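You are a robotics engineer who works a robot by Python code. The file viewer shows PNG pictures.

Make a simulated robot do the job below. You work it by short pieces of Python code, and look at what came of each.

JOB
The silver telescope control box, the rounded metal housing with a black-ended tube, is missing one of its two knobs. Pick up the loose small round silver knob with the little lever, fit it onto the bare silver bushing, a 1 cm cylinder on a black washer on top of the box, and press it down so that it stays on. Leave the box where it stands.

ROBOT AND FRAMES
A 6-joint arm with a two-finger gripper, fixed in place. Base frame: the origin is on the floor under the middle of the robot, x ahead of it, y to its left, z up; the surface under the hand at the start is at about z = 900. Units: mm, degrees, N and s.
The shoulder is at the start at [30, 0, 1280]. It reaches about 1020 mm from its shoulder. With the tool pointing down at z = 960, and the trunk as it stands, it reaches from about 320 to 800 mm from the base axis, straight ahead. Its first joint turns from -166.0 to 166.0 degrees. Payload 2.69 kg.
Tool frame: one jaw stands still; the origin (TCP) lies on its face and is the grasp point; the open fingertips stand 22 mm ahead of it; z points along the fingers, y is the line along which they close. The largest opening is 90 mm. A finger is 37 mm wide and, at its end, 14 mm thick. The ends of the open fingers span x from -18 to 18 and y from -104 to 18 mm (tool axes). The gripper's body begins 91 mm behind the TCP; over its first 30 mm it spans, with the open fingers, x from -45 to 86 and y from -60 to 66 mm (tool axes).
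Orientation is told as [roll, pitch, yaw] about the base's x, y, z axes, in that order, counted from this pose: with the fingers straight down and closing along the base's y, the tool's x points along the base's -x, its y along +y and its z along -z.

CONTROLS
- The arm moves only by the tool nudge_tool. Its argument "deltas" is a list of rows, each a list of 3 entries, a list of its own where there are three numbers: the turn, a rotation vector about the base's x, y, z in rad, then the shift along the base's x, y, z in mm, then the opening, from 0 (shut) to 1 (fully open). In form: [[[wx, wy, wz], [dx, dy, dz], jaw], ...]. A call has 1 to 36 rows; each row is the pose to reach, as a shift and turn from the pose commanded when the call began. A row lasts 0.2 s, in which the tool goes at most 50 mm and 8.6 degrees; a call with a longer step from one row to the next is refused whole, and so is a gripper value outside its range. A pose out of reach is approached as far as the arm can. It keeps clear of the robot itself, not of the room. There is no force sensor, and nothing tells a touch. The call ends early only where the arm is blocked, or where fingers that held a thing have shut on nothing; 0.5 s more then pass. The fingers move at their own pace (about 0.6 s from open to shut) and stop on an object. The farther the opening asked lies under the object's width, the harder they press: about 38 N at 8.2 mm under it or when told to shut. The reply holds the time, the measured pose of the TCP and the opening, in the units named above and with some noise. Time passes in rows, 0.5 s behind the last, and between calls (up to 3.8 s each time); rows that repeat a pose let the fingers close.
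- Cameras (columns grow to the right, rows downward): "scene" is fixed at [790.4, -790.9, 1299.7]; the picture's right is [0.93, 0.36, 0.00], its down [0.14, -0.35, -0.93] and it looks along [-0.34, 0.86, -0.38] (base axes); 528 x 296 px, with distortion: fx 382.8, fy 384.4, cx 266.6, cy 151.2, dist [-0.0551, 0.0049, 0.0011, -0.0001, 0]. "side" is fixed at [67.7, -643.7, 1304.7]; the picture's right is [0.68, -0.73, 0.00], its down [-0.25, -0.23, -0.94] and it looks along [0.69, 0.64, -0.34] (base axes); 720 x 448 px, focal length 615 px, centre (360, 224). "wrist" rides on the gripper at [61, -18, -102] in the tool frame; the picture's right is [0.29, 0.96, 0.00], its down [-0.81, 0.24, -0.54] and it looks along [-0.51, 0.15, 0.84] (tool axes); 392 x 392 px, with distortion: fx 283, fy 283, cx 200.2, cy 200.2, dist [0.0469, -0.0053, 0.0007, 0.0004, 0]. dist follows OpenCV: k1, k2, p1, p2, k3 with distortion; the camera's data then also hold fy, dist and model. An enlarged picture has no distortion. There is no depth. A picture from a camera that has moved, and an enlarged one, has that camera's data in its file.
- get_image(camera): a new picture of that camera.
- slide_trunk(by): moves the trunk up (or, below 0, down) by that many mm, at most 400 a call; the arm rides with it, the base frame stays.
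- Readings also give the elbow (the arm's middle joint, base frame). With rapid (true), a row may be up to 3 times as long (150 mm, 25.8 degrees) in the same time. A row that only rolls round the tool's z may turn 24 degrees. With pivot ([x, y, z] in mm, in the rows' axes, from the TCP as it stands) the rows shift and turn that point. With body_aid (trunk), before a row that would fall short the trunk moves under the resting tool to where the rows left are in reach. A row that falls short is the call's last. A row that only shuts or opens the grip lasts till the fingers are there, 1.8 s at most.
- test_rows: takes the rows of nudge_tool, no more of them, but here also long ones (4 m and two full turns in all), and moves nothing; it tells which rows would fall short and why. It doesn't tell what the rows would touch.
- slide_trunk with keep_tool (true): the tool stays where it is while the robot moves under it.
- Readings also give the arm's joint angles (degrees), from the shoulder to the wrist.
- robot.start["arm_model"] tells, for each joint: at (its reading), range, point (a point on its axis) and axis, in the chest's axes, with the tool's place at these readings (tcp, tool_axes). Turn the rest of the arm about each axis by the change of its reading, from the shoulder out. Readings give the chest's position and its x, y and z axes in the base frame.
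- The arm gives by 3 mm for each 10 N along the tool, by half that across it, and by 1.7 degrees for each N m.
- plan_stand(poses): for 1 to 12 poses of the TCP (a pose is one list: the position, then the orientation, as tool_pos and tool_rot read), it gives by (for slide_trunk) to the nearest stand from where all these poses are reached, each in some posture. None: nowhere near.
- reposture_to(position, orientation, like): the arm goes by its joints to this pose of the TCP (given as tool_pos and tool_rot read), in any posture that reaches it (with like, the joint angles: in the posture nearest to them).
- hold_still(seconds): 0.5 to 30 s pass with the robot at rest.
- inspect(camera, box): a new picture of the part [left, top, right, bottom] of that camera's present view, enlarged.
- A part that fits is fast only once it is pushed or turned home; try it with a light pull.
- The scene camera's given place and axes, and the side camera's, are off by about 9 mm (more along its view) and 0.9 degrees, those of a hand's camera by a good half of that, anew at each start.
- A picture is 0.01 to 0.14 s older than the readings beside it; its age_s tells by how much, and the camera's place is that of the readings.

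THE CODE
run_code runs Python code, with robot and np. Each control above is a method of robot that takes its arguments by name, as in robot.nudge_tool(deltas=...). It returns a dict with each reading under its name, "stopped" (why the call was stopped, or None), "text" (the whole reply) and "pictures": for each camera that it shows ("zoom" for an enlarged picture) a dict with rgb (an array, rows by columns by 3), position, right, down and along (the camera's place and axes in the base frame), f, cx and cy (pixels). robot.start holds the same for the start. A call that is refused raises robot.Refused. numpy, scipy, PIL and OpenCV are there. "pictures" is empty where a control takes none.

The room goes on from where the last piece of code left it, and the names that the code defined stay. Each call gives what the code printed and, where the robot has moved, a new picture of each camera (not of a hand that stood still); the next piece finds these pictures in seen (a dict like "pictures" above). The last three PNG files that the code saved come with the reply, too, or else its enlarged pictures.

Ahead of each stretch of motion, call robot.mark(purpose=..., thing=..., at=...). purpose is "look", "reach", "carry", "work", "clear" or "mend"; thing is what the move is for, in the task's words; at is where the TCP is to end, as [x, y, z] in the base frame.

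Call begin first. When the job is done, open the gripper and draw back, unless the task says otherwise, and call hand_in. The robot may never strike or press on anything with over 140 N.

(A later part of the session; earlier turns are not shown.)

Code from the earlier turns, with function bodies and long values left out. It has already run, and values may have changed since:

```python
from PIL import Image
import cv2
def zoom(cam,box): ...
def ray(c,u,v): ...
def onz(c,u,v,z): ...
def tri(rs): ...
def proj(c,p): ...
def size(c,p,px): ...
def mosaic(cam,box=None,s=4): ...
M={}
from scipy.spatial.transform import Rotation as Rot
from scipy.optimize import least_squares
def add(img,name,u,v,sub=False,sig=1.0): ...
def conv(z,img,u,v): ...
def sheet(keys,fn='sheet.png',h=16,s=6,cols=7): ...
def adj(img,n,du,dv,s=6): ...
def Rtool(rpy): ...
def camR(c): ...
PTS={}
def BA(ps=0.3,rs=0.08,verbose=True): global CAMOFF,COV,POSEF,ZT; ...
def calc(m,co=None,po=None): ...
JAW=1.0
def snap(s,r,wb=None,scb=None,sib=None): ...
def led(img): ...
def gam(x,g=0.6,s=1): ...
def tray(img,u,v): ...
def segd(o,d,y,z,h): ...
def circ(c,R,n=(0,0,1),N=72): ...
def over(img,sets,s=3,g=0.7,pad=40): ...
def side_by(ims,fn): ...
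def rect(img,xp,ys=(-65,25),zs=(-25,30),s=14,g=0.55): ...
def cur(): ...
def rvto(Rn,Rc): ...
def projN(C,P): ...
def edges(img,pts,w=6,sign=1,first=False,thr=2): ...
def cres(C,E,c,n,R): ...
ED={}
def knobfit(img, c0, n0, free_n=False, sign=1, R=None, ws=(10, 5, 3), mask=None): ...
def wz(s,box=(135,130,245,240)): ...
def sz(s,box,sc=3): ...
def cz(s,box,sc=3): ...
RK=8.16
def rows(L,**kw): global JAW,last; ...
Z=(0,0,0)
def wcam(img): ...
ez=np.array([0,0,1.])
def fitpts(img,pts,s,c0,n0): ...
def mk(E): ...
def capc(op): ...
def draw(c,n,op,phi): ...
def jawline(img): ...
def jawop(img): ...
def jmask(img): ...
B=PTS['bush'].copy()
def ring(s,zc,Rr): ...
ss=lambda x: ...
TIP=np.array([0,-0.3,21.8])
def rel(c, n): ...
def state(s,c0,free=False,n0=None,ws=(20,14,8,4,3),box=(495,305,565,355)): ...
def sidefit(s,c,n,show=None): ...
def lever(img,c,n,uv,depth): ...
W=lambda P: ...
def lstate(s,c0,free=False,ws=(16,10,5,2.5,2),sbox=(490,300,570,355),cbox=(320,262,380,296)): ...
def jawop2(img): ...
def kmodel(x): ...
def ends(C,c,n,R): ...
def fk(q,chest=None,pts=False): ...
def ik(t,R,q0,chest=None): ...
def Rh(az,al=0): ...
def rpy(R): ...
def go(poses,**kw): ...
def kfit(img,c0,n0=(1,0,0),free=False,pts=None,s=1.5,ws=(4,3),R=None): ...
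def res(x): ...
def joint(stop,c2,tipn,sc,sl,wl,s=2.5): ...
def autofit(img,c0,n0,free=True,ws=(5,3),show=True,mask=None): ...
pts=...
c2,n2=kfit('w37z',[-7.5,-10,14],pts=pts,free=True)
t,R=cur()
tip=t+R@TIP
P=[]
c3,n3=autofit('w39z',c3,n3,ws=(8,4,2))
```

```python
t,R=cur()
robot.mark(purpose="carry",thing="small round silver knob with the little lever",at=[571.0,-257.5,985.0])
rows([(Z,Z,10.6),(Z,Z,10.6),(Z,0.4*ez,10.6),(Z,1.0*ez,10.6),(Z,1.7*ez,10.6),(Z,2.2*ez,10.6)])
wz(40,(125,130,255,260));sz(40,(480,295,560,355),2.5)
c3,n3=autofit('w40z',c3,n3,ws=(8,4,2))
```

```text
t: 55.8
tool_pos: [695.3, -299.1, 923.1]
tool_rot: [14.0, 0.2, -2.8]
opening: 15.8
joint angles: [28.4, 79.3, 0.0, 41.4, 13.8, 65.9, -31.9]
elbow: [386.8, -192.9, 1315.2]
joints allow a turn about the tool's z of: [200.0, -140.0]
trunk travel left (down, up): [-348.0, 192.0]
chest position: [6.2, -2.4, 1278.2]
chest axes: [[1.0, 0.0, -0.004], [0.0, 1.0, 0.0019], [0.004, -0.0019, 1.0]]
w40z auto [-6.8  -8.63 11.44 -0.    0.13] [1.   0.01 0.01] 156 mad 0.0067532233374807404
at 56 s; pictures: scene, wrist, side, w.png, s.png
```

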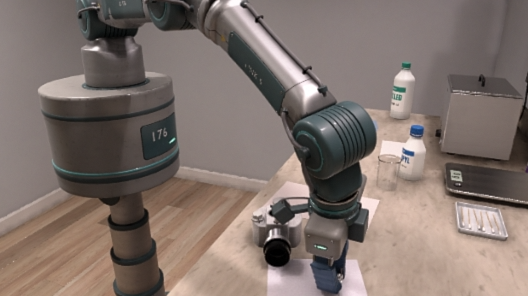

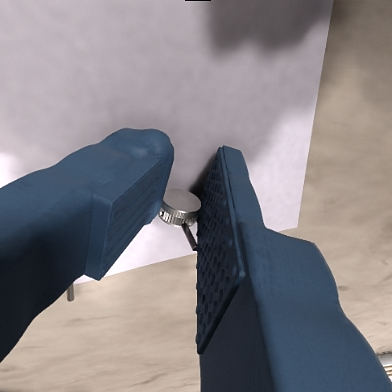

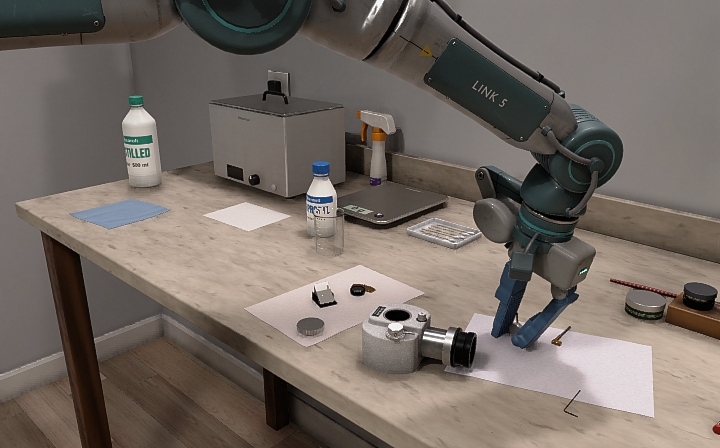

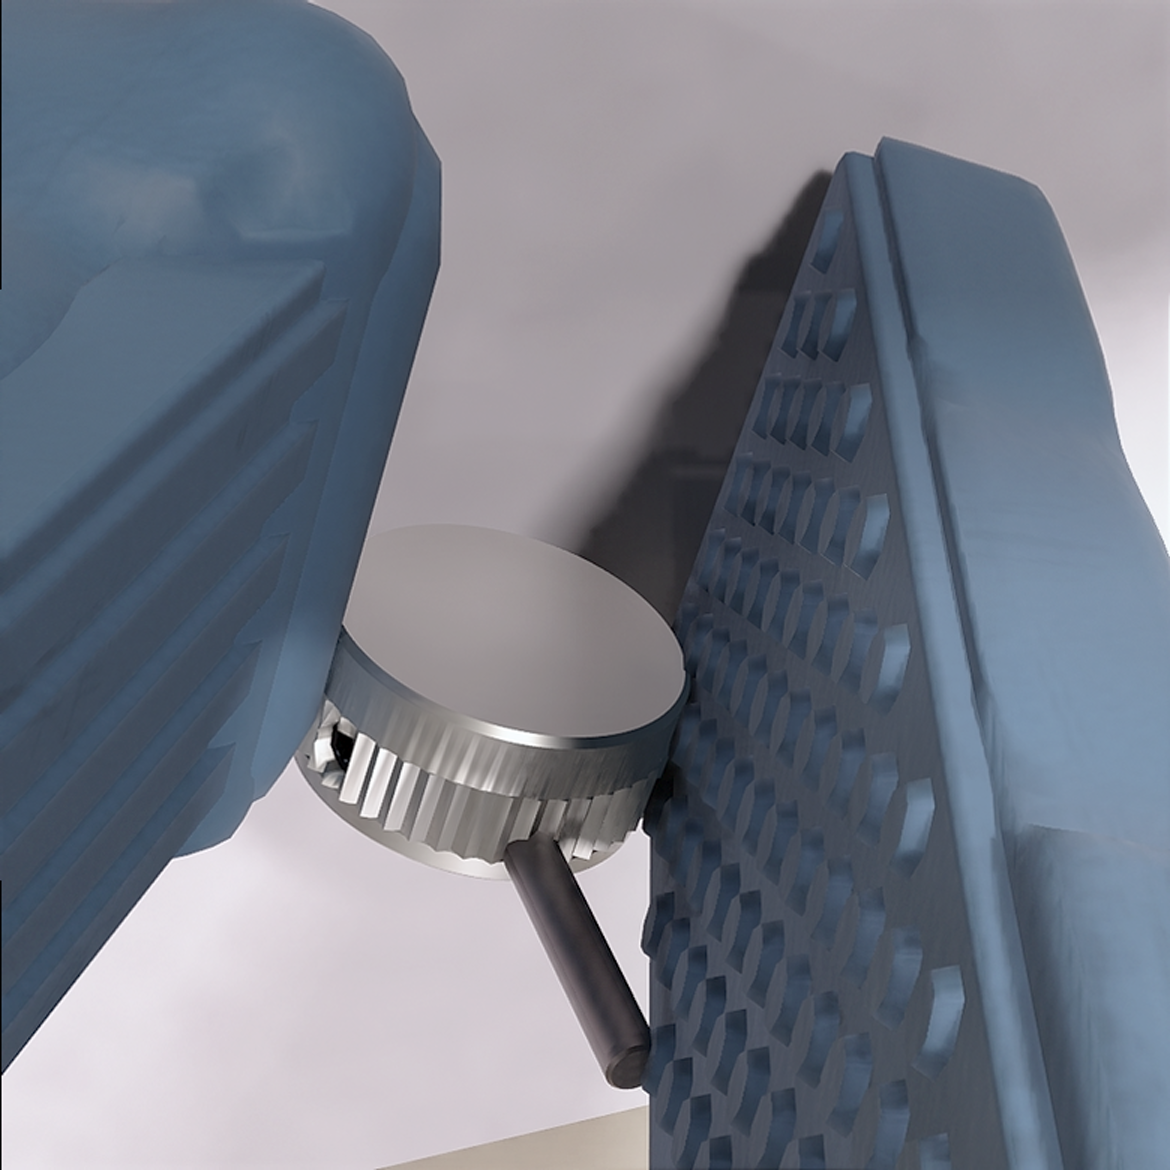

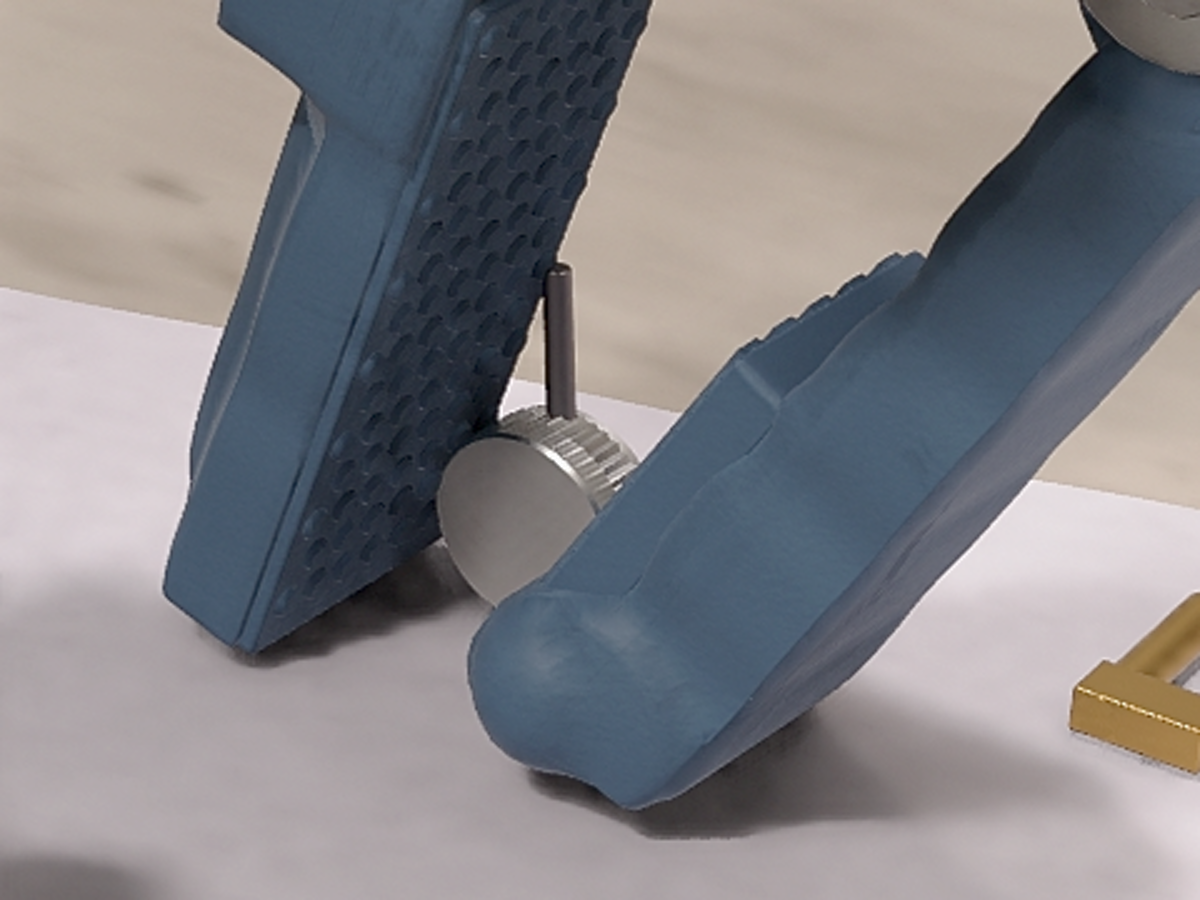

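```python
KB=np.array([-14.9,-8.65,11.6]) # knob's bore mouth in the tool frame
OK_=np.array(PTS['oknob']);print('other knob',OK_)
for az in (-9,-6,-4,-2):
    Rp=Rh(az);tp=B-Rp@KB;print(az,'other knob in tool',Rp.T@(OK_-tp))
import itertools
def boxpts(x,y,z,n=4): return np.array(list(itertools.product(np.linspace(*x,n),np.linspace(*y,n),np.linspace(*z,n))))
HAND=np.vstack([boxpts((-16,16),(0,20),(-91,22),8),boxpts((-18.5,18.5),(-32,-16),(0,16)),boxpts((-17,17),(-62,-20),(-91,0),6),boxpts((-45,100),(-62,66),(-150,-75),7),boxpts((-68,68),(-60,130),(-200,-100),7),boxpts((-60,60),(-60,60),(-295,-180),5)])
def clear(t,R):
    P=t+HAND@R.T
    d1=np.linalg.norm(np.c_[np.maximum(470-P[:,0],0),np.maximum(P[:,2]-906,0)],axis=1).min()
    d2=np.linalg.norm(np.maximum(np.maximum(np.array([520,-335,900])-P,P-np.array([635,-170,961])),0),axis=1).min()
    return round(d1),round(d2)
def carry_path(t,R,q0,az=-4,hov=14,N=36):
    Rp=Rh(az);kp=B+hov*ez;tp=kp-Rp@KB;q1,_=ik(tp,Rp,[38,74,0,114,145,97,-5]);q0,_=ik(t,R,q0);k0=t+R@KB;P=[]
    for i in range(1,N+1):
        u=i/N;a=ss(np.clip((u-0.03)/0.94,0,1));b=ss(np.clip((u-0.10)/0.82,0,1))
        Rn=fk(q0+(q1-q0)*a)[1];k=k0+(kp-k0)*b
        k[2]=k0[2]+(1000-k0[2])*ss(min(1,u/0.42))+(kp[2]-1000)*ss(np.clip((u-0.6)/0.4,0,1))
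        P.append((k-Rn@KB,Rn))
    return P
t,R=cur();P=carry_path(t+5*ez,R,last['joint angles']);q=last['joint angles'];pt,pR=t,R
for tn,Rn in P:
    q,e=ik(tn,Rn,q);print((tn+Rn@KB).round(0),q.round(0),clear(tn,Rn),round(np.linalg.norm(tn-pt),1),round(np.linalg.norm(rvto(Rn,pR)),1),round(np.linalg.norm(rvto(Rn,R))));pt,pR=tn,Rn
print(robot.test_rows(deltas=[[list(map(float,np.radians(rvto(Rn,R)))),list(map(float,tn-t)),JAW] for tn,Rn in P])['text'])
```

```text
other knob [ 543.24 -243.42  956.89]
-9 other knob in tool [-18.64  -8.49 -28.61]
-6 other knob in tool [-18.64 -10.6  -28.56]
-4 other knob in tool [-18.64 -12.   -28.47]
-2 other knob in tool [-18.64 -13.39 -28.33]
[ 710. -305.  916.] [ 28.  79.   0.  41.  14.  67. -32.] (0, 36) 6.1 0.0 0
[ 710. -305.  919.] [ 28.  79.   0.  41.  14.  67. -31.] (3, 38) 3.1 0.4 0
[ 710. -305.  923.] [ 29.  79.   0.  39.  15.  69. -31.] (7, 40) 4.8 1.3 2
[ 710. -305.  929.] [ 29.  80.   0.  37.  16.  71. -30.] (12, 39) 6.3 2.1 4
[ 709. -305.  937.] [ 30.  81.   0.  35.  18.  75. -29.] (18, 38) 7.5 2.9 7
[ 707. -304.  944.] [ 30.  82.   0.  32.  20.  79. -28.] (25, 35) 8.4 3.7 10
[ 705. -303.  953.] [ 31.  84.   0.  28.  22.  83. -26.] (32, 31) 9.0 4.3 15
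[ 702. -302.  961.] [ 32.  86.   0.  23.  25.  88. -23.] (39, 25) 9.4 5.0 20
[ 699. -300.  969.] [ 33.  89.   0.  17.  29.  93. -19.] (44, 18) 9.5 5.5 25
[ 695. -299.  977.] [ 35.  92.   0.  12.  33.  98. -14.] (48, 10) 9.2 6.0 31
[ 690. -297.  984.] [ 36.  92.   0.  12.  37. 100. -11.] (52, 6) 8.8 6.5 38
[ 685. -294.  991.] [ 37.  93.   0.  12.  42. 101.  -7.] (55, 8) 8.1 6.9 45
[ 679. -292.  995.] [ 38.  98.   0.   3.  47. 106.   1.] (57, 8) 7.2 7.2 52
[ 674. -289.  999.] [ 40. 102.   0.  -4.  54. 108.   9.] (58, 6) 6.4 7.5 59
[ 668. -287. 1000.] [ 41. 107.   0. -11.  60. 110.  17.] (58, 3) 5.9 7.7 67
[ 662. -284. 1000.] [ 42. 112.   0. -18.  66. 110.  25.] (58, 3) 6.0 7.8 75
[ 655. -281. 1000.] [ 43. 117.   0. -24.  72. 109.  34.] (54, 3) 6.3 7.9 82
[ 649. -278. 1000.] [ 44. 121.   0. -31.  77. 106.  42.] (45, 4) 6.5 7.9 90
[ 642. -276. 1000.] [ 45. 126.   0. -38.  82. 103.  49.] (37, 5) 6.7 7.8 98
[ 636. -273. 1000.] [ 46. 131.   0. -44.  85.  99.  56.] (31, 0) 6.8 7.7 106
[ 630. -270. 1000.] [ 46. 136.   0. -51.  88.  94.  63.] (26, 0) 6.9 7.5 113
[ 623. -267. 1000.] [ 47. 141.   0. -57.  90.  89.  69.] (23, 0) 6.8 7.3 120
[ 617. -265.  999.] [ 47. 145.   0. -62.  91.  84.  74.] (20, 0) 6.8 7.0 127
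[ 612. -262.  998.] [ 47. 149.   0. -68.  91.  78.  79.] (18, 0) 6.7 6.7 134
[ 607. -260.  996.] [ 47. 153.   0. -73.  90.  72.  83.] (18, 0) 6.6 6.3 140
[ 602. -258.  994.] [ 46. 157.   0. -77.  89.  67.  87.] (18, 0) 6.3 5.9 145
[ 597. -256.  992.] [ 45. 160.   0. -81.  88.  61.  91.] (18, 0) 6.0 5.4 151
[ 593. -254.  989.] [ 44. 163.   0. -84.  86.  56.  95.] (19, 1) 5.5 4.9 155
[ 590. -253.  987.] [ 43. 165.   0. -87.  84.  51.  98.] (19, 7) 5.0 4.4 159
[ 587. -251.  984.] [ 42. 167.   0. -89.  81.  47. 101.] (19, 13) 4.4 3.8 163
[ 585. -250.  982.] [ 41. 168.   0. -91.  79.  43. 105.] (18, 15) 3.7 3.2 166
[ 584. -250.  979.] [ 40. 169.   0. -92.  76.  40. 107.] (18, 14) 2.9 2.5 168
[ 583. -250.  977.] [ 39. 170.   0. -93.  74.  38. 109.] (17, 13) 2.1 1.8 170
[ 583. -250.  976.] [ 39. 171.   0. -93.  73.  37. 111.] (17, 11) 1.5 1.1 171
[ 583. -250.  975.] [ 38. 171.   0. -93.  73.  36. 111.] (16, 10) 1.0 0.3 171
[ 583. -250.  975.] [ 38. 171.   0. -93.  73.  36. 111.] (16, 10) 0.4 0.0 171
every row is in reach
at 56 s; pictures: scene, wrist, side
```

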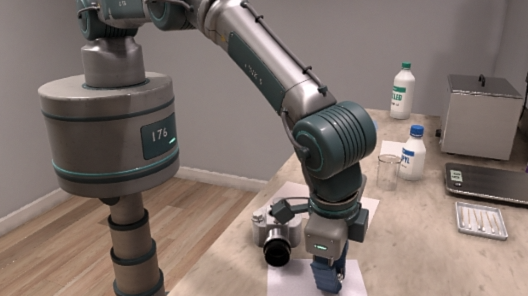

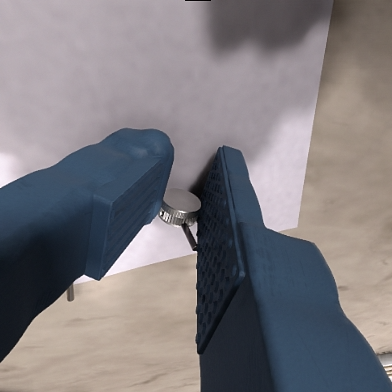

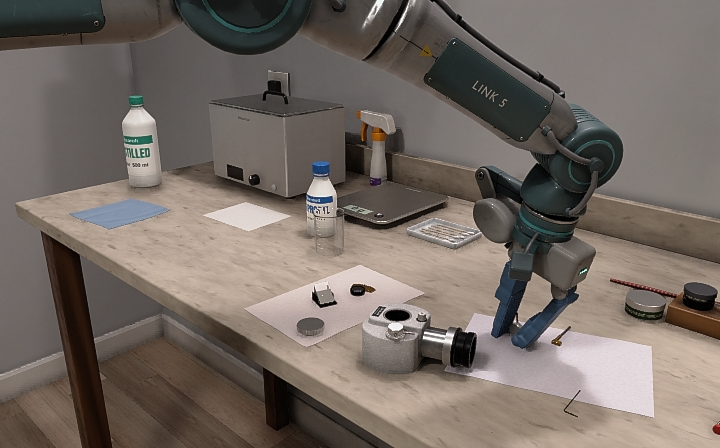

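```python
def trap(u,r=0.25):
    u=float(np.clip(u,0,1));v=1/(1-r)
    return v*u*u/(2*r) if u<r else (1-v*(1-u)**2/(2*r) if u>1-r else v*(u-r/2))
def carry_path(t,R,q0,az=-4,hov=16,N=36,H=1020):
    Rp=Rh(az);kp=B+hov*ez;tp=kp-Rp@KB;q1,_=ik(tp,Rp,[38,74,0,114,145,97,-5]);q0,_=ik(t,R,q0);k0=t+R@KB;P=[]
    for i in range(1,N+1):
        u=i/N;a=trap((u-0.08)/0.86,0.25);b=ss(np.clip((u-0.05)/0.62,0,1))
        Rn=fk(q0+(q1-q0)*a)[1];k=k0+(kp-k0)*b
        k[2]=k0[2]+(H-k0[2])*ss(min(1,u/0.42))+(kp[2]-H)*ss(np.clip((u-0.68)/0.32,0,1))
        P.append((k-Rn@KB,Rn))
    return P
t,R=cur();P=carry_path(t+3*ez,R,last['joint angles']);q=last['joint angles'];pt,pR=t,R
for tn,Rn in P:
    q,e=ik(tn,Rn,q);print((tn+Rn@KB).round(0),q.round(0),clear(tn,Rn),round(np.linalg.norm(tn-pt),1),round(np.linalg.norm(rvto(Rn,pR)),1),round(np.linalg.norm(rvto(Rn,R))));pt,pR=tn,Rn
```

```text
[ 710. -305.  914.] [ 28.  80.   0.  41.  14.  67. -32.] (0, 34) 4.3 0.0 0
[ 710. -305.  918.] [ 28.  79.   0.  41.  14.  67. -32.] (2, 37) 3.8 0.0 0
[ 709. -305.  924.] [ 28.  78.   0.  42.  14.  67. -32.] (8, 39) 6.0 0.0 0
[ 706. -304.  931.] [ 28.  77.   0.  43.  14.  67. -32.] (15, 37) 8.1 0.6 1
[ 703. -302.  940.] [ 29.  76.   0.  44.  15.  68. -31.] (23, 33) 9.9 1.6 2
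[ 698. -300.  950.] [ 29.  75.   0.  45.  17.  70. -31.] (33, 28) 11.3 2.7 5
[ 692. -298.  960.] [ 30.  74.   0.  45.  19.  72. -30.] (42, 20) 12.3 3.7 9
[ 686. -295.  971.] [ 31.  74.   0.  45.  22.  75. -29.] (51, 12) 13.0 4.7 13
[ 679. -292.  981.] [ 32.  74.   0.  45.  25.  78. -27.] (60, 9) 13.2 5.7 19
[ 671. -288.  991.] [ 34.  74.   0.  45.  29.  82. -25.] (66, 14) 13.0 6.7 26
[ 663. -285. 1000.] [ 35.  74.   0.  45.  34.  85. -22.] (70, 17) 12.5 7.7 33
[ 655. -281. 1008.] [ 37.  74.   0.  46.  38.  88. -20.] (74, 19) 11.6 7.8 41
[ 646. -277. 1014.] [ 39.  74.   0.  49.  43.  90. -17.] (77, 22) 10.5 7.8 49
[ 638. -274. 1018.] [ 40.  74.   0.  52.  48.  91. -15.] (79, 24) 9.4 7.8 57
[ 629. -270. 1020.] [ 42.  73.   0.  56.  52.  91. -13.] (79, 24) 8.4 7.8 65
[ 621. -266. 1020.] [ 43.  73.   0.  60.  57.  91. -12.] (78, 23) 8.0 7.7 72
[ 613. -263. 1020.] [ 44.  73.   0.  65.  62.  91. -11.] (78, 23) 7.7 7.7 80
[ 606. -260. 1020.] [ 45.  72.   0.  69.  67.  91. -10.] (68, 22) 7.2 7.7 88
[ 600. -257. 1020.] [46. 72.  0. 74. 71. 91. -9.] (60, 16) 6.6 7.6 95
[ 594. -255. 1020.] [47. 71.  0. 79. 76. 91. -9.] (53, 12) 5.9 7.6 103
[ 590. -253. 1020.] [48. 71.  0. 84. 82. 90. -8.] (48, 14) 5.0 7.5 110
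[ 586. -251. 1020.] [48. 70.  0. 89. 87. 90. -8.] (44, 10) 3.9 7.4 117
[ 584. -250. 1020.] [49. 70.  0. 93. 93. 90. -8.] (42, 17) 2.8 7.4 125
[ 583. -250. 1020.] [48. 70.  0. 98. 99. 90. -8.] (42, 16) 1.5 7.3 132
[ 583. -250. 1020.] [ 48.  69.   0. 102. 106.  91.  -7.] (42, 22) 0.9 7.2 139
[ 583. -250. 1018.] [ 47.  69.   0. 106. 113.  91.  -7.] (43, 22) 2.3 7.1 145
[ 583. -250. 1015.] [ 46.  69.   0. 110. 120.  92.  -7.] (42, 26) 3.6 6.7 152
[ 583. -250. 1010.] [ 44.  69.   0. 112. 126.  93.  -7.] (41, 24) 4.6 5.7 157
[ 583. -250. 1005.] [ 43.  69.   0. 114. 132.  94.  -6.] (39, 22) 5.3 4.7 162
[ 583. -250. 1000.] [ 41.  69.   0. 116. 137.  95.  -6.] (36, 23) 5.6 3.8 165
[ 583. -250.  994.] [ 40.  70.   0. 117. 141.  96.  -5.] (32, 22) 5.7 2.9 168
[ 583. -250.  989.] [ 39.  70.   0. 117. 143.  96.  -5.] (28, 21) 5.4 2.0 170
[ 583. -250.  984.] [ 39.  71.   0. 117. 145.  96.  -5.] (25, 19) 4.8 1.2 171
[ 583. -250.  980.] [ 38.  71.   0. 117. 145.  97.  -5.] (21, 15) 3.8 0.3 171
[ 583. -250.  978.] [ 38.  72.   0. 116. 145.  97.  -5.] (18, 13) 2.5 0.0 171
[ 583. -250.  977.] [ 38.  72.   0. 116. 145.  97.  -5.] (18, 12) 0.9 0.0 171
at 56 s; pictures: none, as the robot has not moved
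```

```python
rows([(Z,0.3*ez,7.4),(Z,1*ez,7.4),(Z,2*ez,7.4)])
wz(41,(125,130,255,260));c4,n4=autofit('w41z',c3,n3,ws=(8,4,2))
if np.linalg.norm(c4-c3)<0.45 and abs(c4[2]-c3[2])<0.25 and last['opening']>14:
    t,R=cur();P=carry_path(t,R,last['joint angles'],H=1032);q=last['joint angles'];Q=[]
    for tn,Rn in P: q,e=ik(tn,Rn,q);Q.append(q)
    print('min elbow',np.min(np.array(Q)[:,3]),[clear(a,b)[1] for a,b in P])
    if np.min(np.array(Q)[:,3])>25:
        robot.mark(purpose="carry",thing="small round silver knob with the little lever",at=[float(a) for a in P[-1][0]])
        go([(a,b,7.4) for a,b in P])
        wz(42,(115,150,255,340));c5,n5=autofit('w42z',c4,n4,ws=(8,4,2))
```

```text
t: 57.5
tool_pos: [693.8, -299.8, 926.2]
tool_rot: [14.1, 0.2, -2.8]
opening: 15.0
joint angles: [28.4, 78.8, 0.0, 42.0, 13.8, 65.9, -32.0]
elbow: [384.7, -192.3, 1319.9]
joints allow a turn about the tool's z of: [200.0, -140.0]
trunk travel left (down, up): [-348.0, 192.0]
chest position: [6.1, -2.4, 1278.3]
chest axes: [[1.0, 0.0, -0.004], [0.0, 1.0, 0.0019], [0.004, -0.0019, 1.0]]
w41z auto [-6.78 -8.51 11.42 -0.    0.1 ] [1.   0.02 0.01] 151 mad 0.009922964163973091
min elbow 40.97464850708811 [35, 38, 38, 35, 31, 26, 19, 14, 16, 23, 26, 30, 33, 35, 36, 35, 35, 34, 28, 16, 17, 19, 24, 25, 28, 28, 32, 32, 28, 26, 23, 21, 20, 16, 13, 12]
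t: 65.5
tool_pos: [571.5, -256.9, 992.2]
tool_rot: [-67.0, 89.6, 109.3]
opening: 15.0
joint angles: [38.4, 71.6, 0.0, 116.3, 145.1, 96.5, -4.3]
elbow: [341.9, -244.2, 1370.4]
joints allow a turn about the tool's z of: [170.0, -160.0]
trunk travel left (down, up): [-348.0, 192.0]
chest position: [5.1, -1.2, 1278.3]
chest axes: [[1.0, 0.0, -0.0029], [0.0, 1.0, 0.0018], [0.0029, -0.0018, 1.0]]
w42z auto [-6.64 -8.53 11.32 -0.02  0.15] [1.   0.02 0.01] 153 mad 0.006338855463514648
at 66 s; pictures: scene, wrist, side, w.png
```

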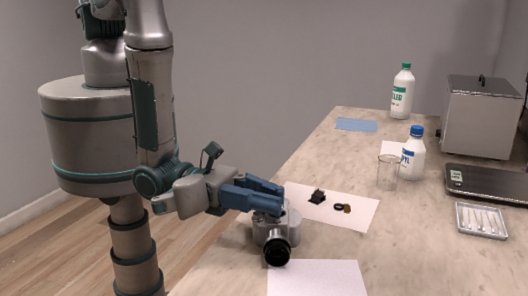

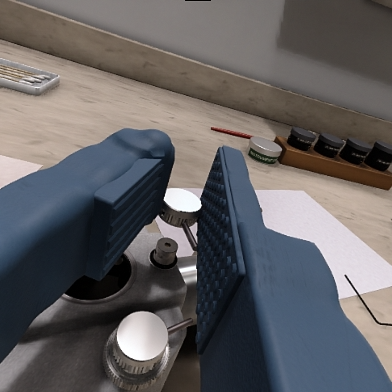

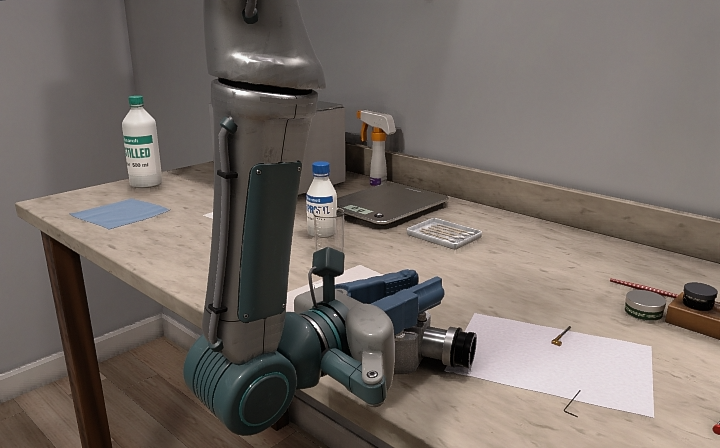

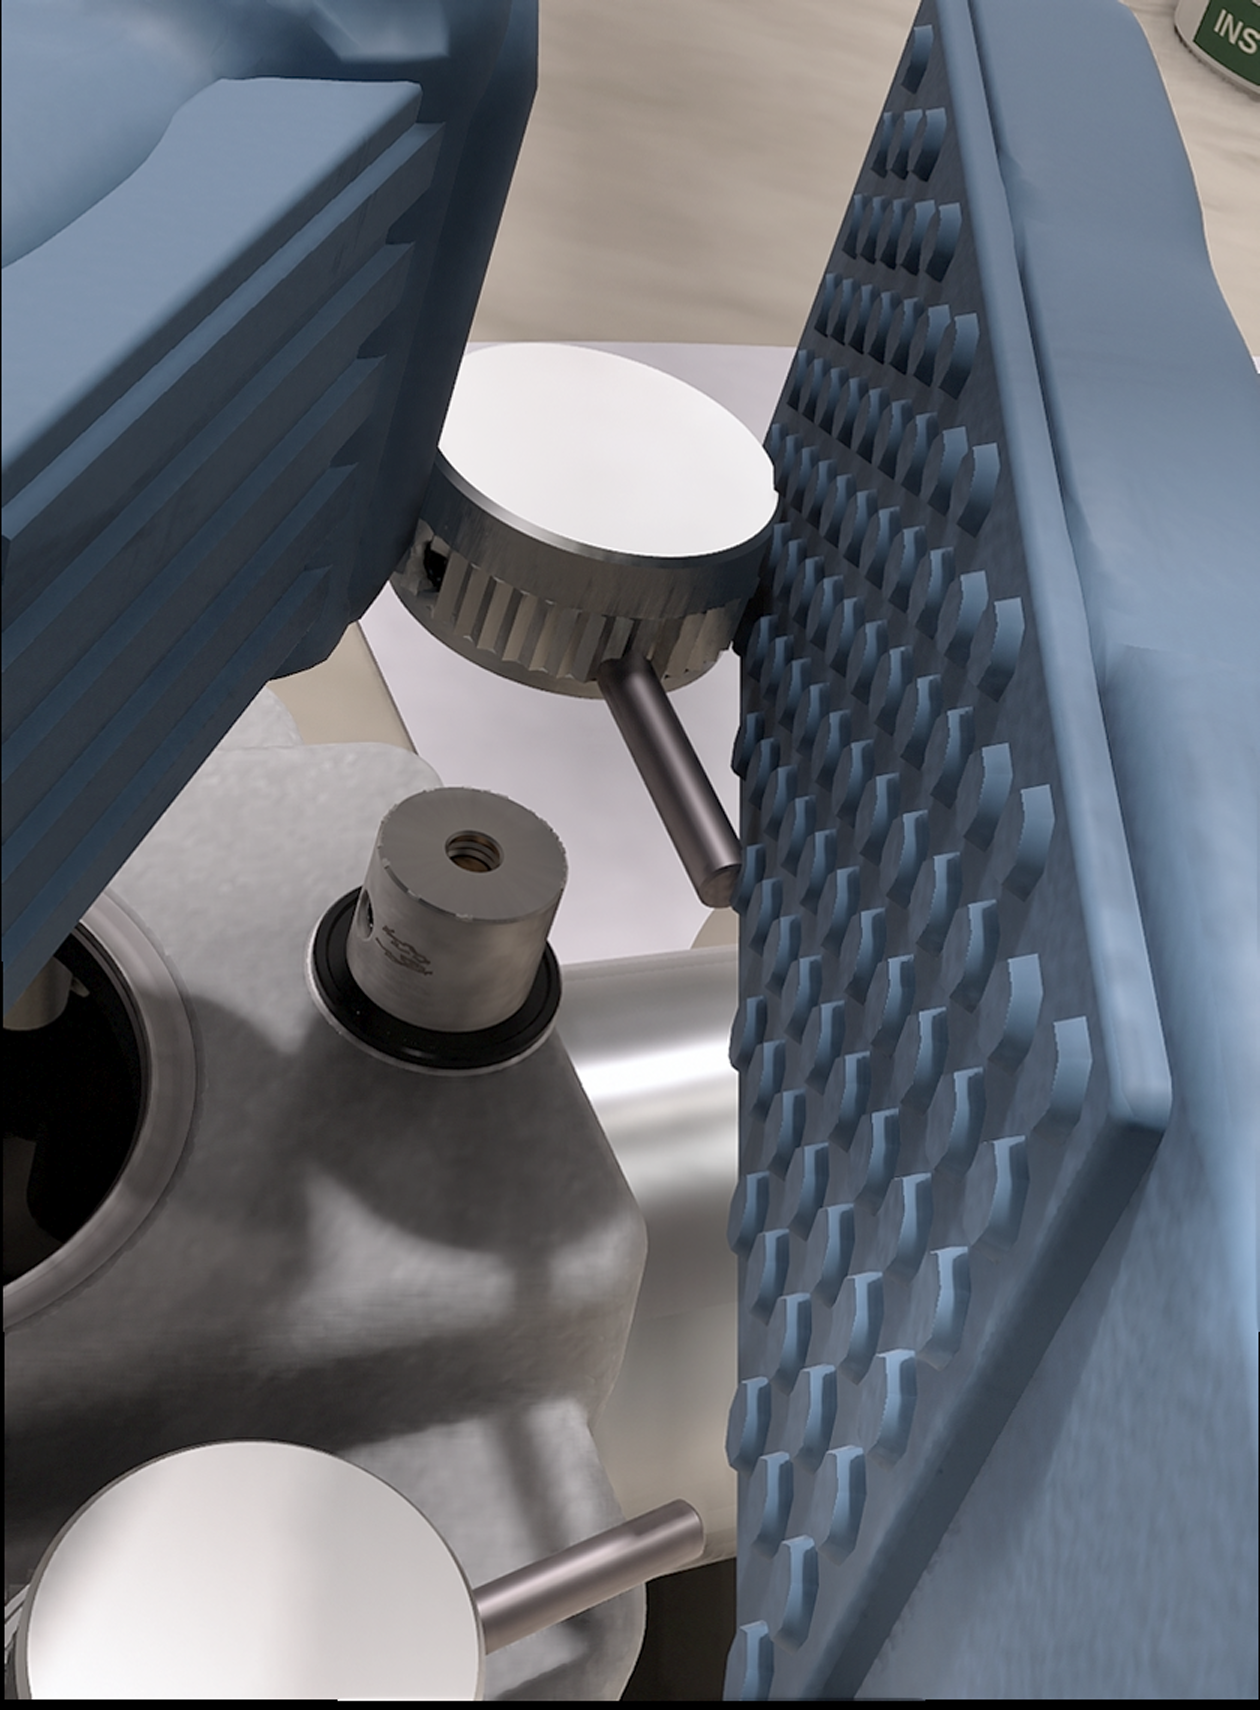

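```python
t,R=cur();print(rvto(R,Rh(-4)),rvto(fk(last['joint angles'])[1],Rh(-4)),'B in tool',R.T@(B-t),'up in tool',R.T@ez)
m=mosaic('wrist',[50,220,205,392],6);m['stop']=42;M['w42b']=m;Image.fromarray(gam(m['rgb'],.7,1.2)).save('w.png')
sz(42,(395,270,460,350),2.5);cz(42,(248,185,305,240),3.5)
```

```text
[0.38 0.13 0.3 ] [ 0.3  -0.01  0.24] B in tool [-31.6   -7.87  11.07] up in tool [ 1.   -0.01 -0.  ]
at 66 s; pictures: w.png, s.png, c.png
```

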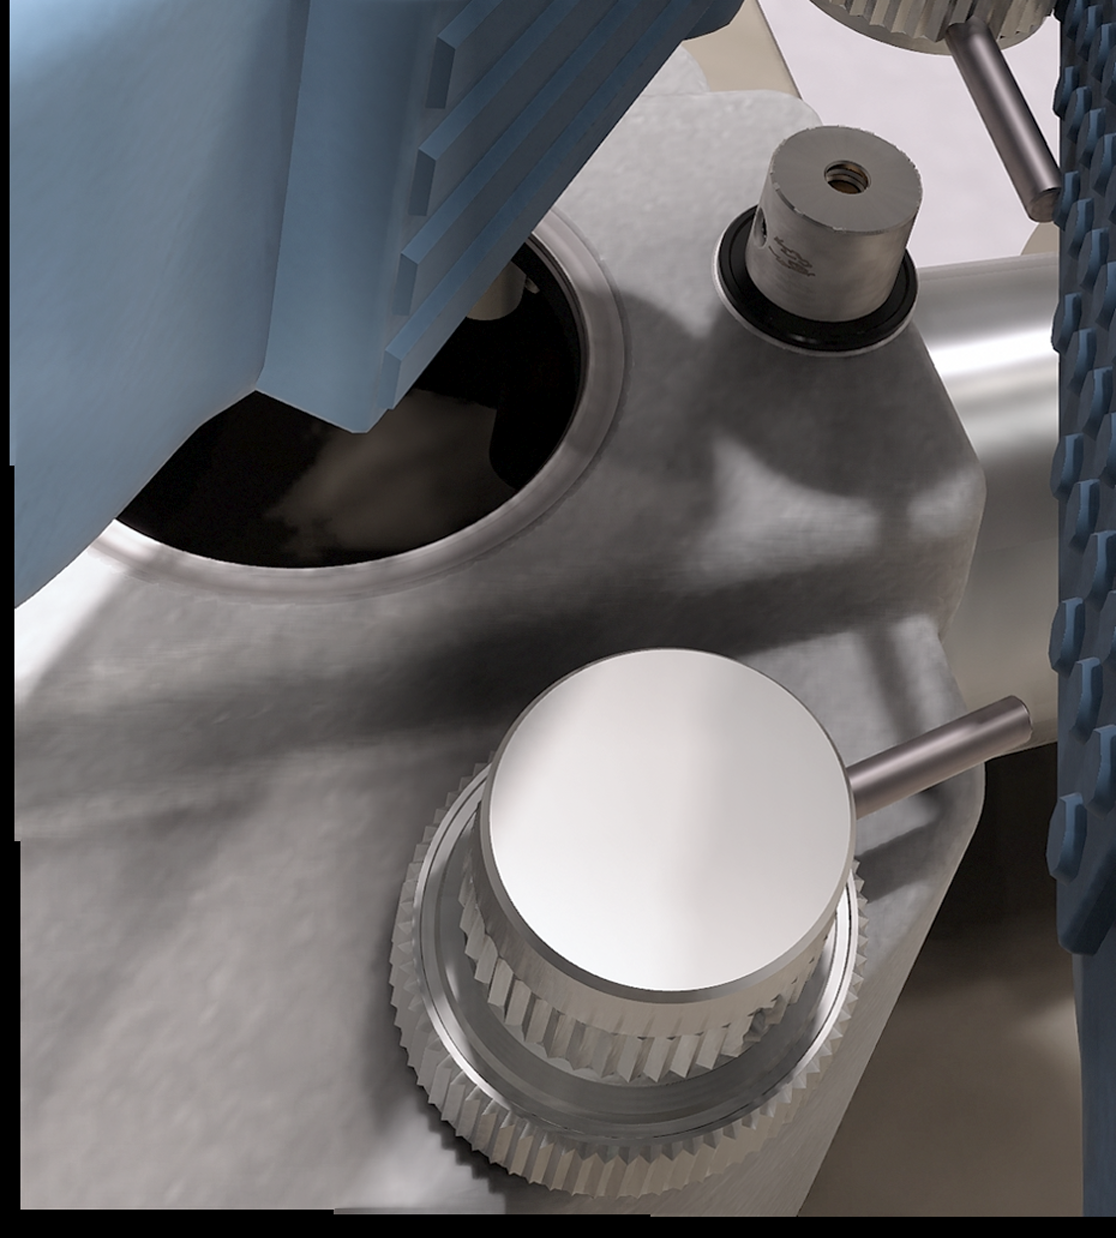

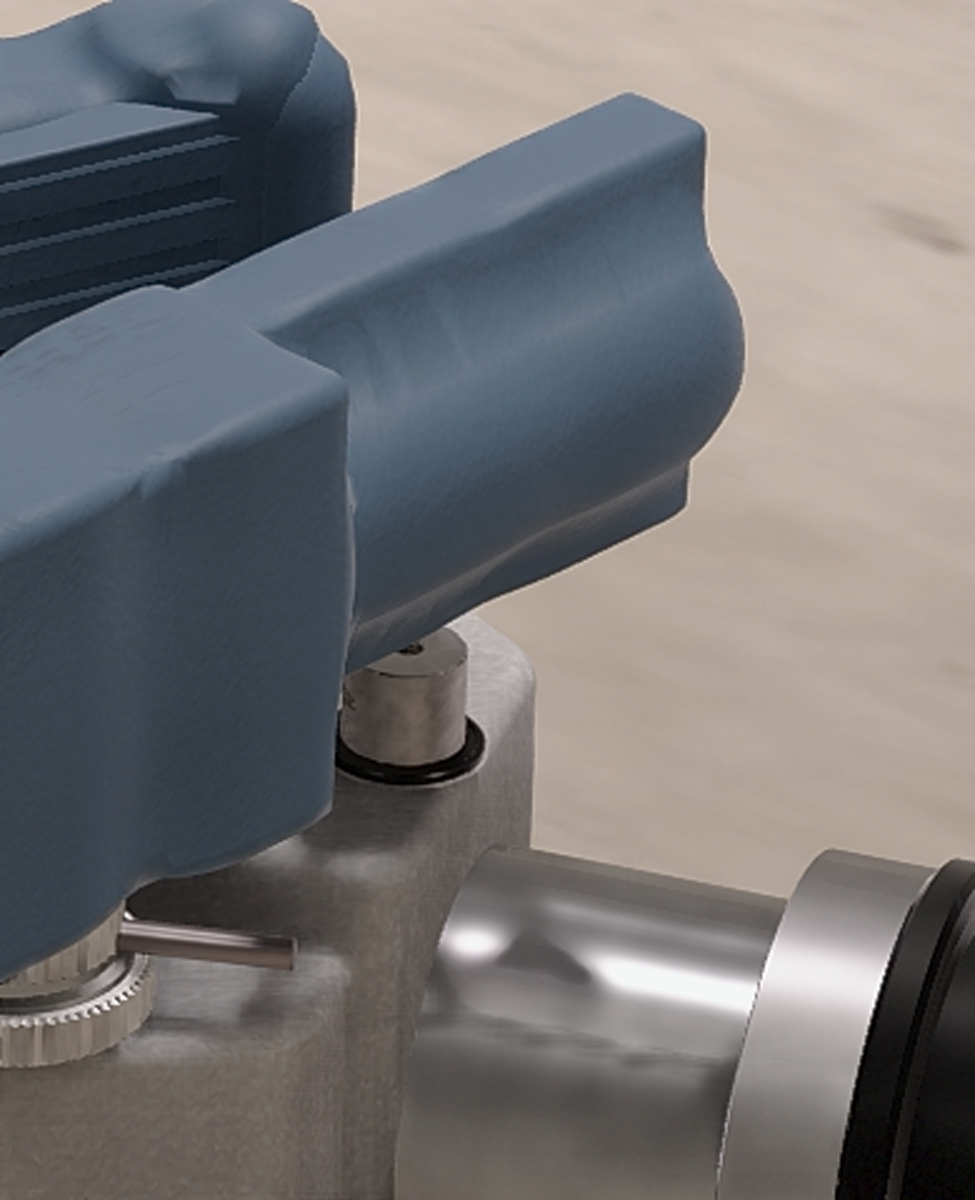

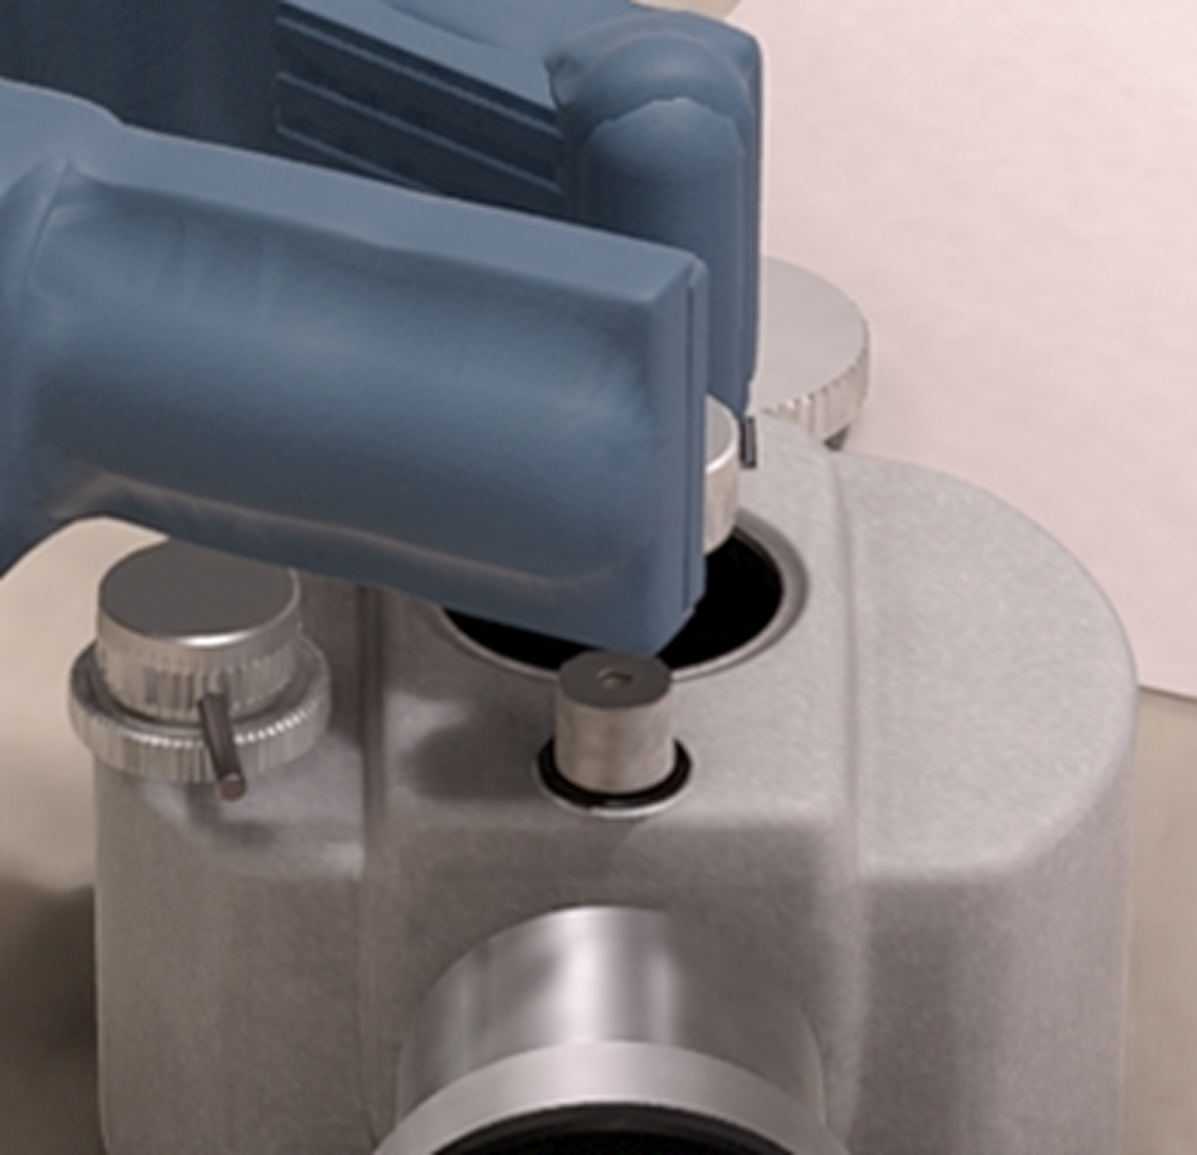

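```python
def cfit(img,c0,n0,Rr,free=False,ws=(5,3),sign=0,first=False,mask=None,thr=1.5,pts=None,s=1.5,lab=''):
    C=wcam(img);n0=np.array(n0,float);x=np.r_[c0,0,0]
    nn=lambda x:Rot.from_rotvec(np.radians([0,x[3],x[4]])).apply(n0) if free else n0
    if pts is not None:
        E=np.array(pts,float)/s;x=least_squares(lambda x:np.r_[cres(C,E,x[:3],n0,Rr),x[3:]],x).x
    for w in ws:
        E=edges(img,projN(C,circ(x[:3],Rr,nn(x),N=240)),w,sign,first=first,thr=thr)
        if mask:E=E[mask(E)]
        so=least_squares(lambda x:np.r_[cres(C,E,x[:3],nn(x),Rr),x[3:]*1e-4],x,loss='cauchy',f_scale=.03);x=so.x
    n=nn(x);print(img,lab,x[:3],'tilt y,z deg',np.degrees(n[1:]),len(E),'mad %.3f'%np.median(np.abs(so.fun)));ED[img]=E
    return x[:3],n
up=R.T@ez
ck,nk=cfit('w42z',c5,n5,RK,True,sign=-1,lab='held')
co,no=cfit('w42b',R.T@(OK_-t),up,RK,True,sign=-1,pts=[(490,820),(665,650),(848,820),(670,990),(540,700),(790,940)],s=1.2,lab='other');print('pred',R.T@(OK_-t))
cb,nb=cfit('w42z',R.T@(B-t),no,5.0,False,pts=[(376,840),(455,787),(567,865),(490,922),(400,800),(540,818)],ws=(3,2),lab='bush')
Eb=ED['w42z']
ch,nh=cfit('w42z',cb,no,1.55,False,sign=1,pts=[(444,848),(470,830),(504,855),(478,873)],ws=(2,1.5),lab='hole')
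Eh=ED['w42z']
im=gam(M['w42z']['rgb'][500:740,190:400],.7,5)
for E,col in((Eb,(255,0,0)),(Eh,(0,255,0)),(projN(wcam('w42z'),circ(cb,5,no,N=60)),(0,0,255)),(projN(wcam('w42z'),circ(cb-7.5*no,5,no,N=60)),(0,255,255))):
    for u,v in E: cv2.circle(im,(int(((u-190)*5+2)*16),int(((v-500)*5+2)*16)),20,col,-1,cv2.LINE_AA,4)
Image.fromarray(im).save('w.png')
```

```text
w42z held [-6.66 -8.53 11.34] tilt y,z deg [1.07 0.85] 206 mad 0.010
w42b other [-34.2  -12.29 -29.92] tilt y,z deg [-0.12 -0.09] 240 mad 0.005
pred [-35.47 -11.41 -28.97]
w42z bush [-34.46  -8.27  14.18] tilt y,z deg [-0.12 -0.09] 232 mad 0.024
w42z hole [-35.21  -8.16  15.23] tilt y,z deg [-0.12 -0.09] 240 mad 0.006
at 66 s; pictures: w.png
```

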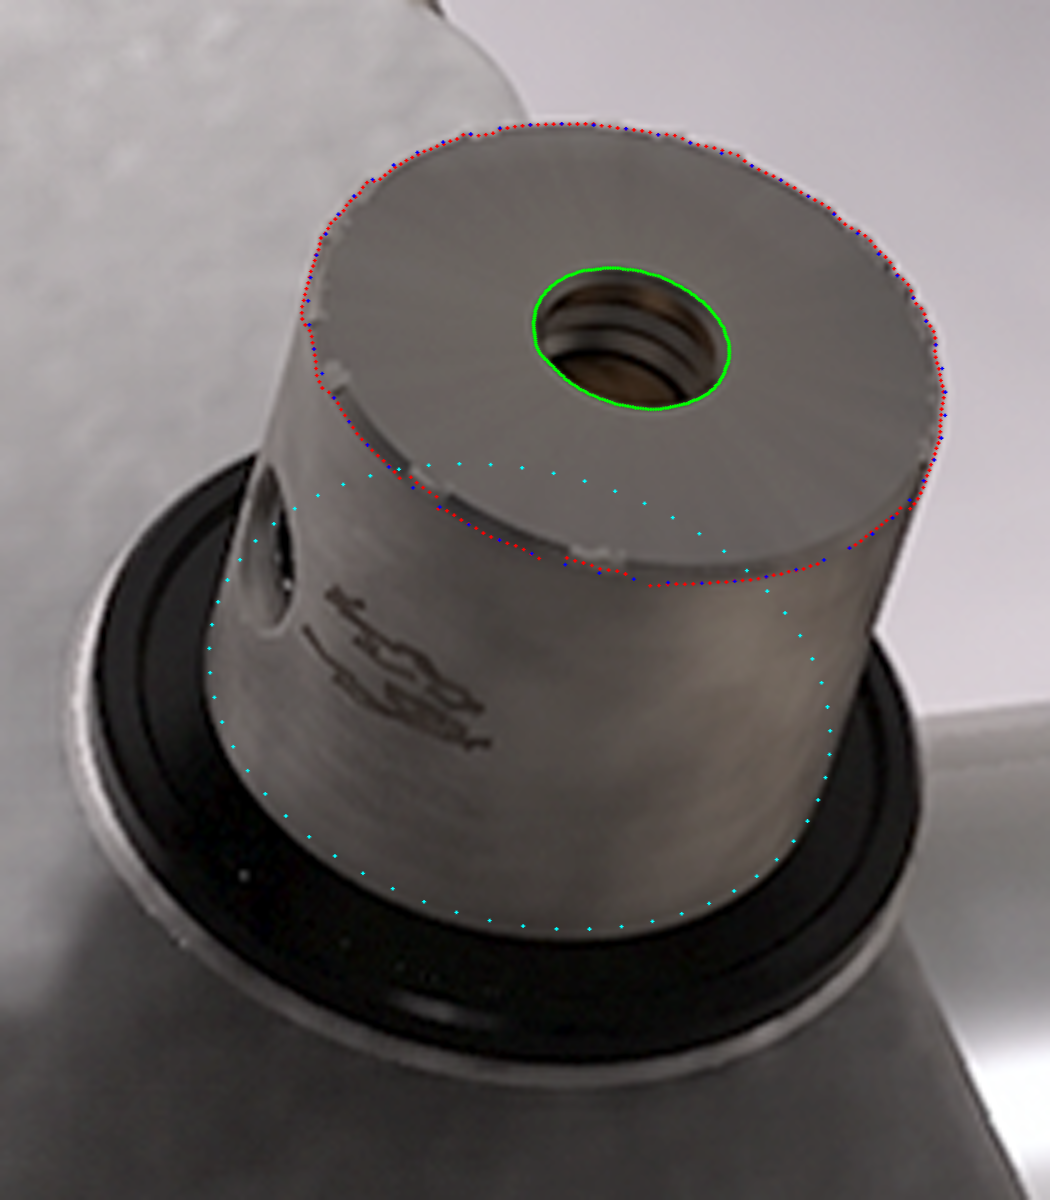

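```python
def avgz(cam,box,stop,key,n=4):
    ms=[mosaic(cam,list(box),6) for _ in range(n)];m=ms[0];m['rgb']=np.mean([a['rgb'].astype(float) for a in ms],0).round().astype(np.uint8);m['stop']=stop;M[key]=m
avgz('scene',(248,185,305,240),42,'sc42z')
Csc=calc(M['sc42z']);print('B proj',proj(Csc,B)*3.5,'other',proj(Csc,OK_)*3.5)
cam=wcam('w42z')['position']
def scene_over(img,sets,box,s=10):
    C=calc(M[img]);l,tp,r,b=box;im=gam(M[img]['rgb'][tp:b,l:r],.7,s)
    for q,col in zip(sets,[(255,0,0),(0,200,0),(0,0,255),(255,0,255),(255,200,0),(0,255,255)]*2):
        for u,v in projN(C,q): cv2.circle(im,(int(((u-l+.5)*s-.5)*16),int(((v-tp+.5)*s-.5)*16)),20,col,-1,cv2.LINE_AA,4)
    return im
ims=[]
for off in (1.2,1.8):
    kt=cam+(ck-cam)*1.01;bt=cam+(ch-cam)*((kt[2]-0.11-off-cam[2])/(ch[2]-cam[2]));W=lambda p:B+R@(p-bt);nw=R@nk
    print(off,kt,bt)
    ims.append(scene_over('sc42z',[circ(W(kt),8.24,nw),circ(W(kt-0.4*nk),8.6,nw),circ(W(kt-7.9*nk),8.5,nw),circ(B,4.85,N=36),circ(B-7.7*ez,4.85,N=36),np.array([W(PTS['t_tipn']),W(PTS['t_tipf']),B])],(150,70,225,240),8))
side_by(ims,'c.png')
```

```text
B proj [614.84 679.28] other [197.34 588.88]
1.2 [-7.27 -8.41 12.3 ] [-31.43  -8.65  10.99]
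1.8 [-7.27 -8.41 12.3 ] [-30.89  -8.72  10.39]
at 66 s; pictures: c.png
```

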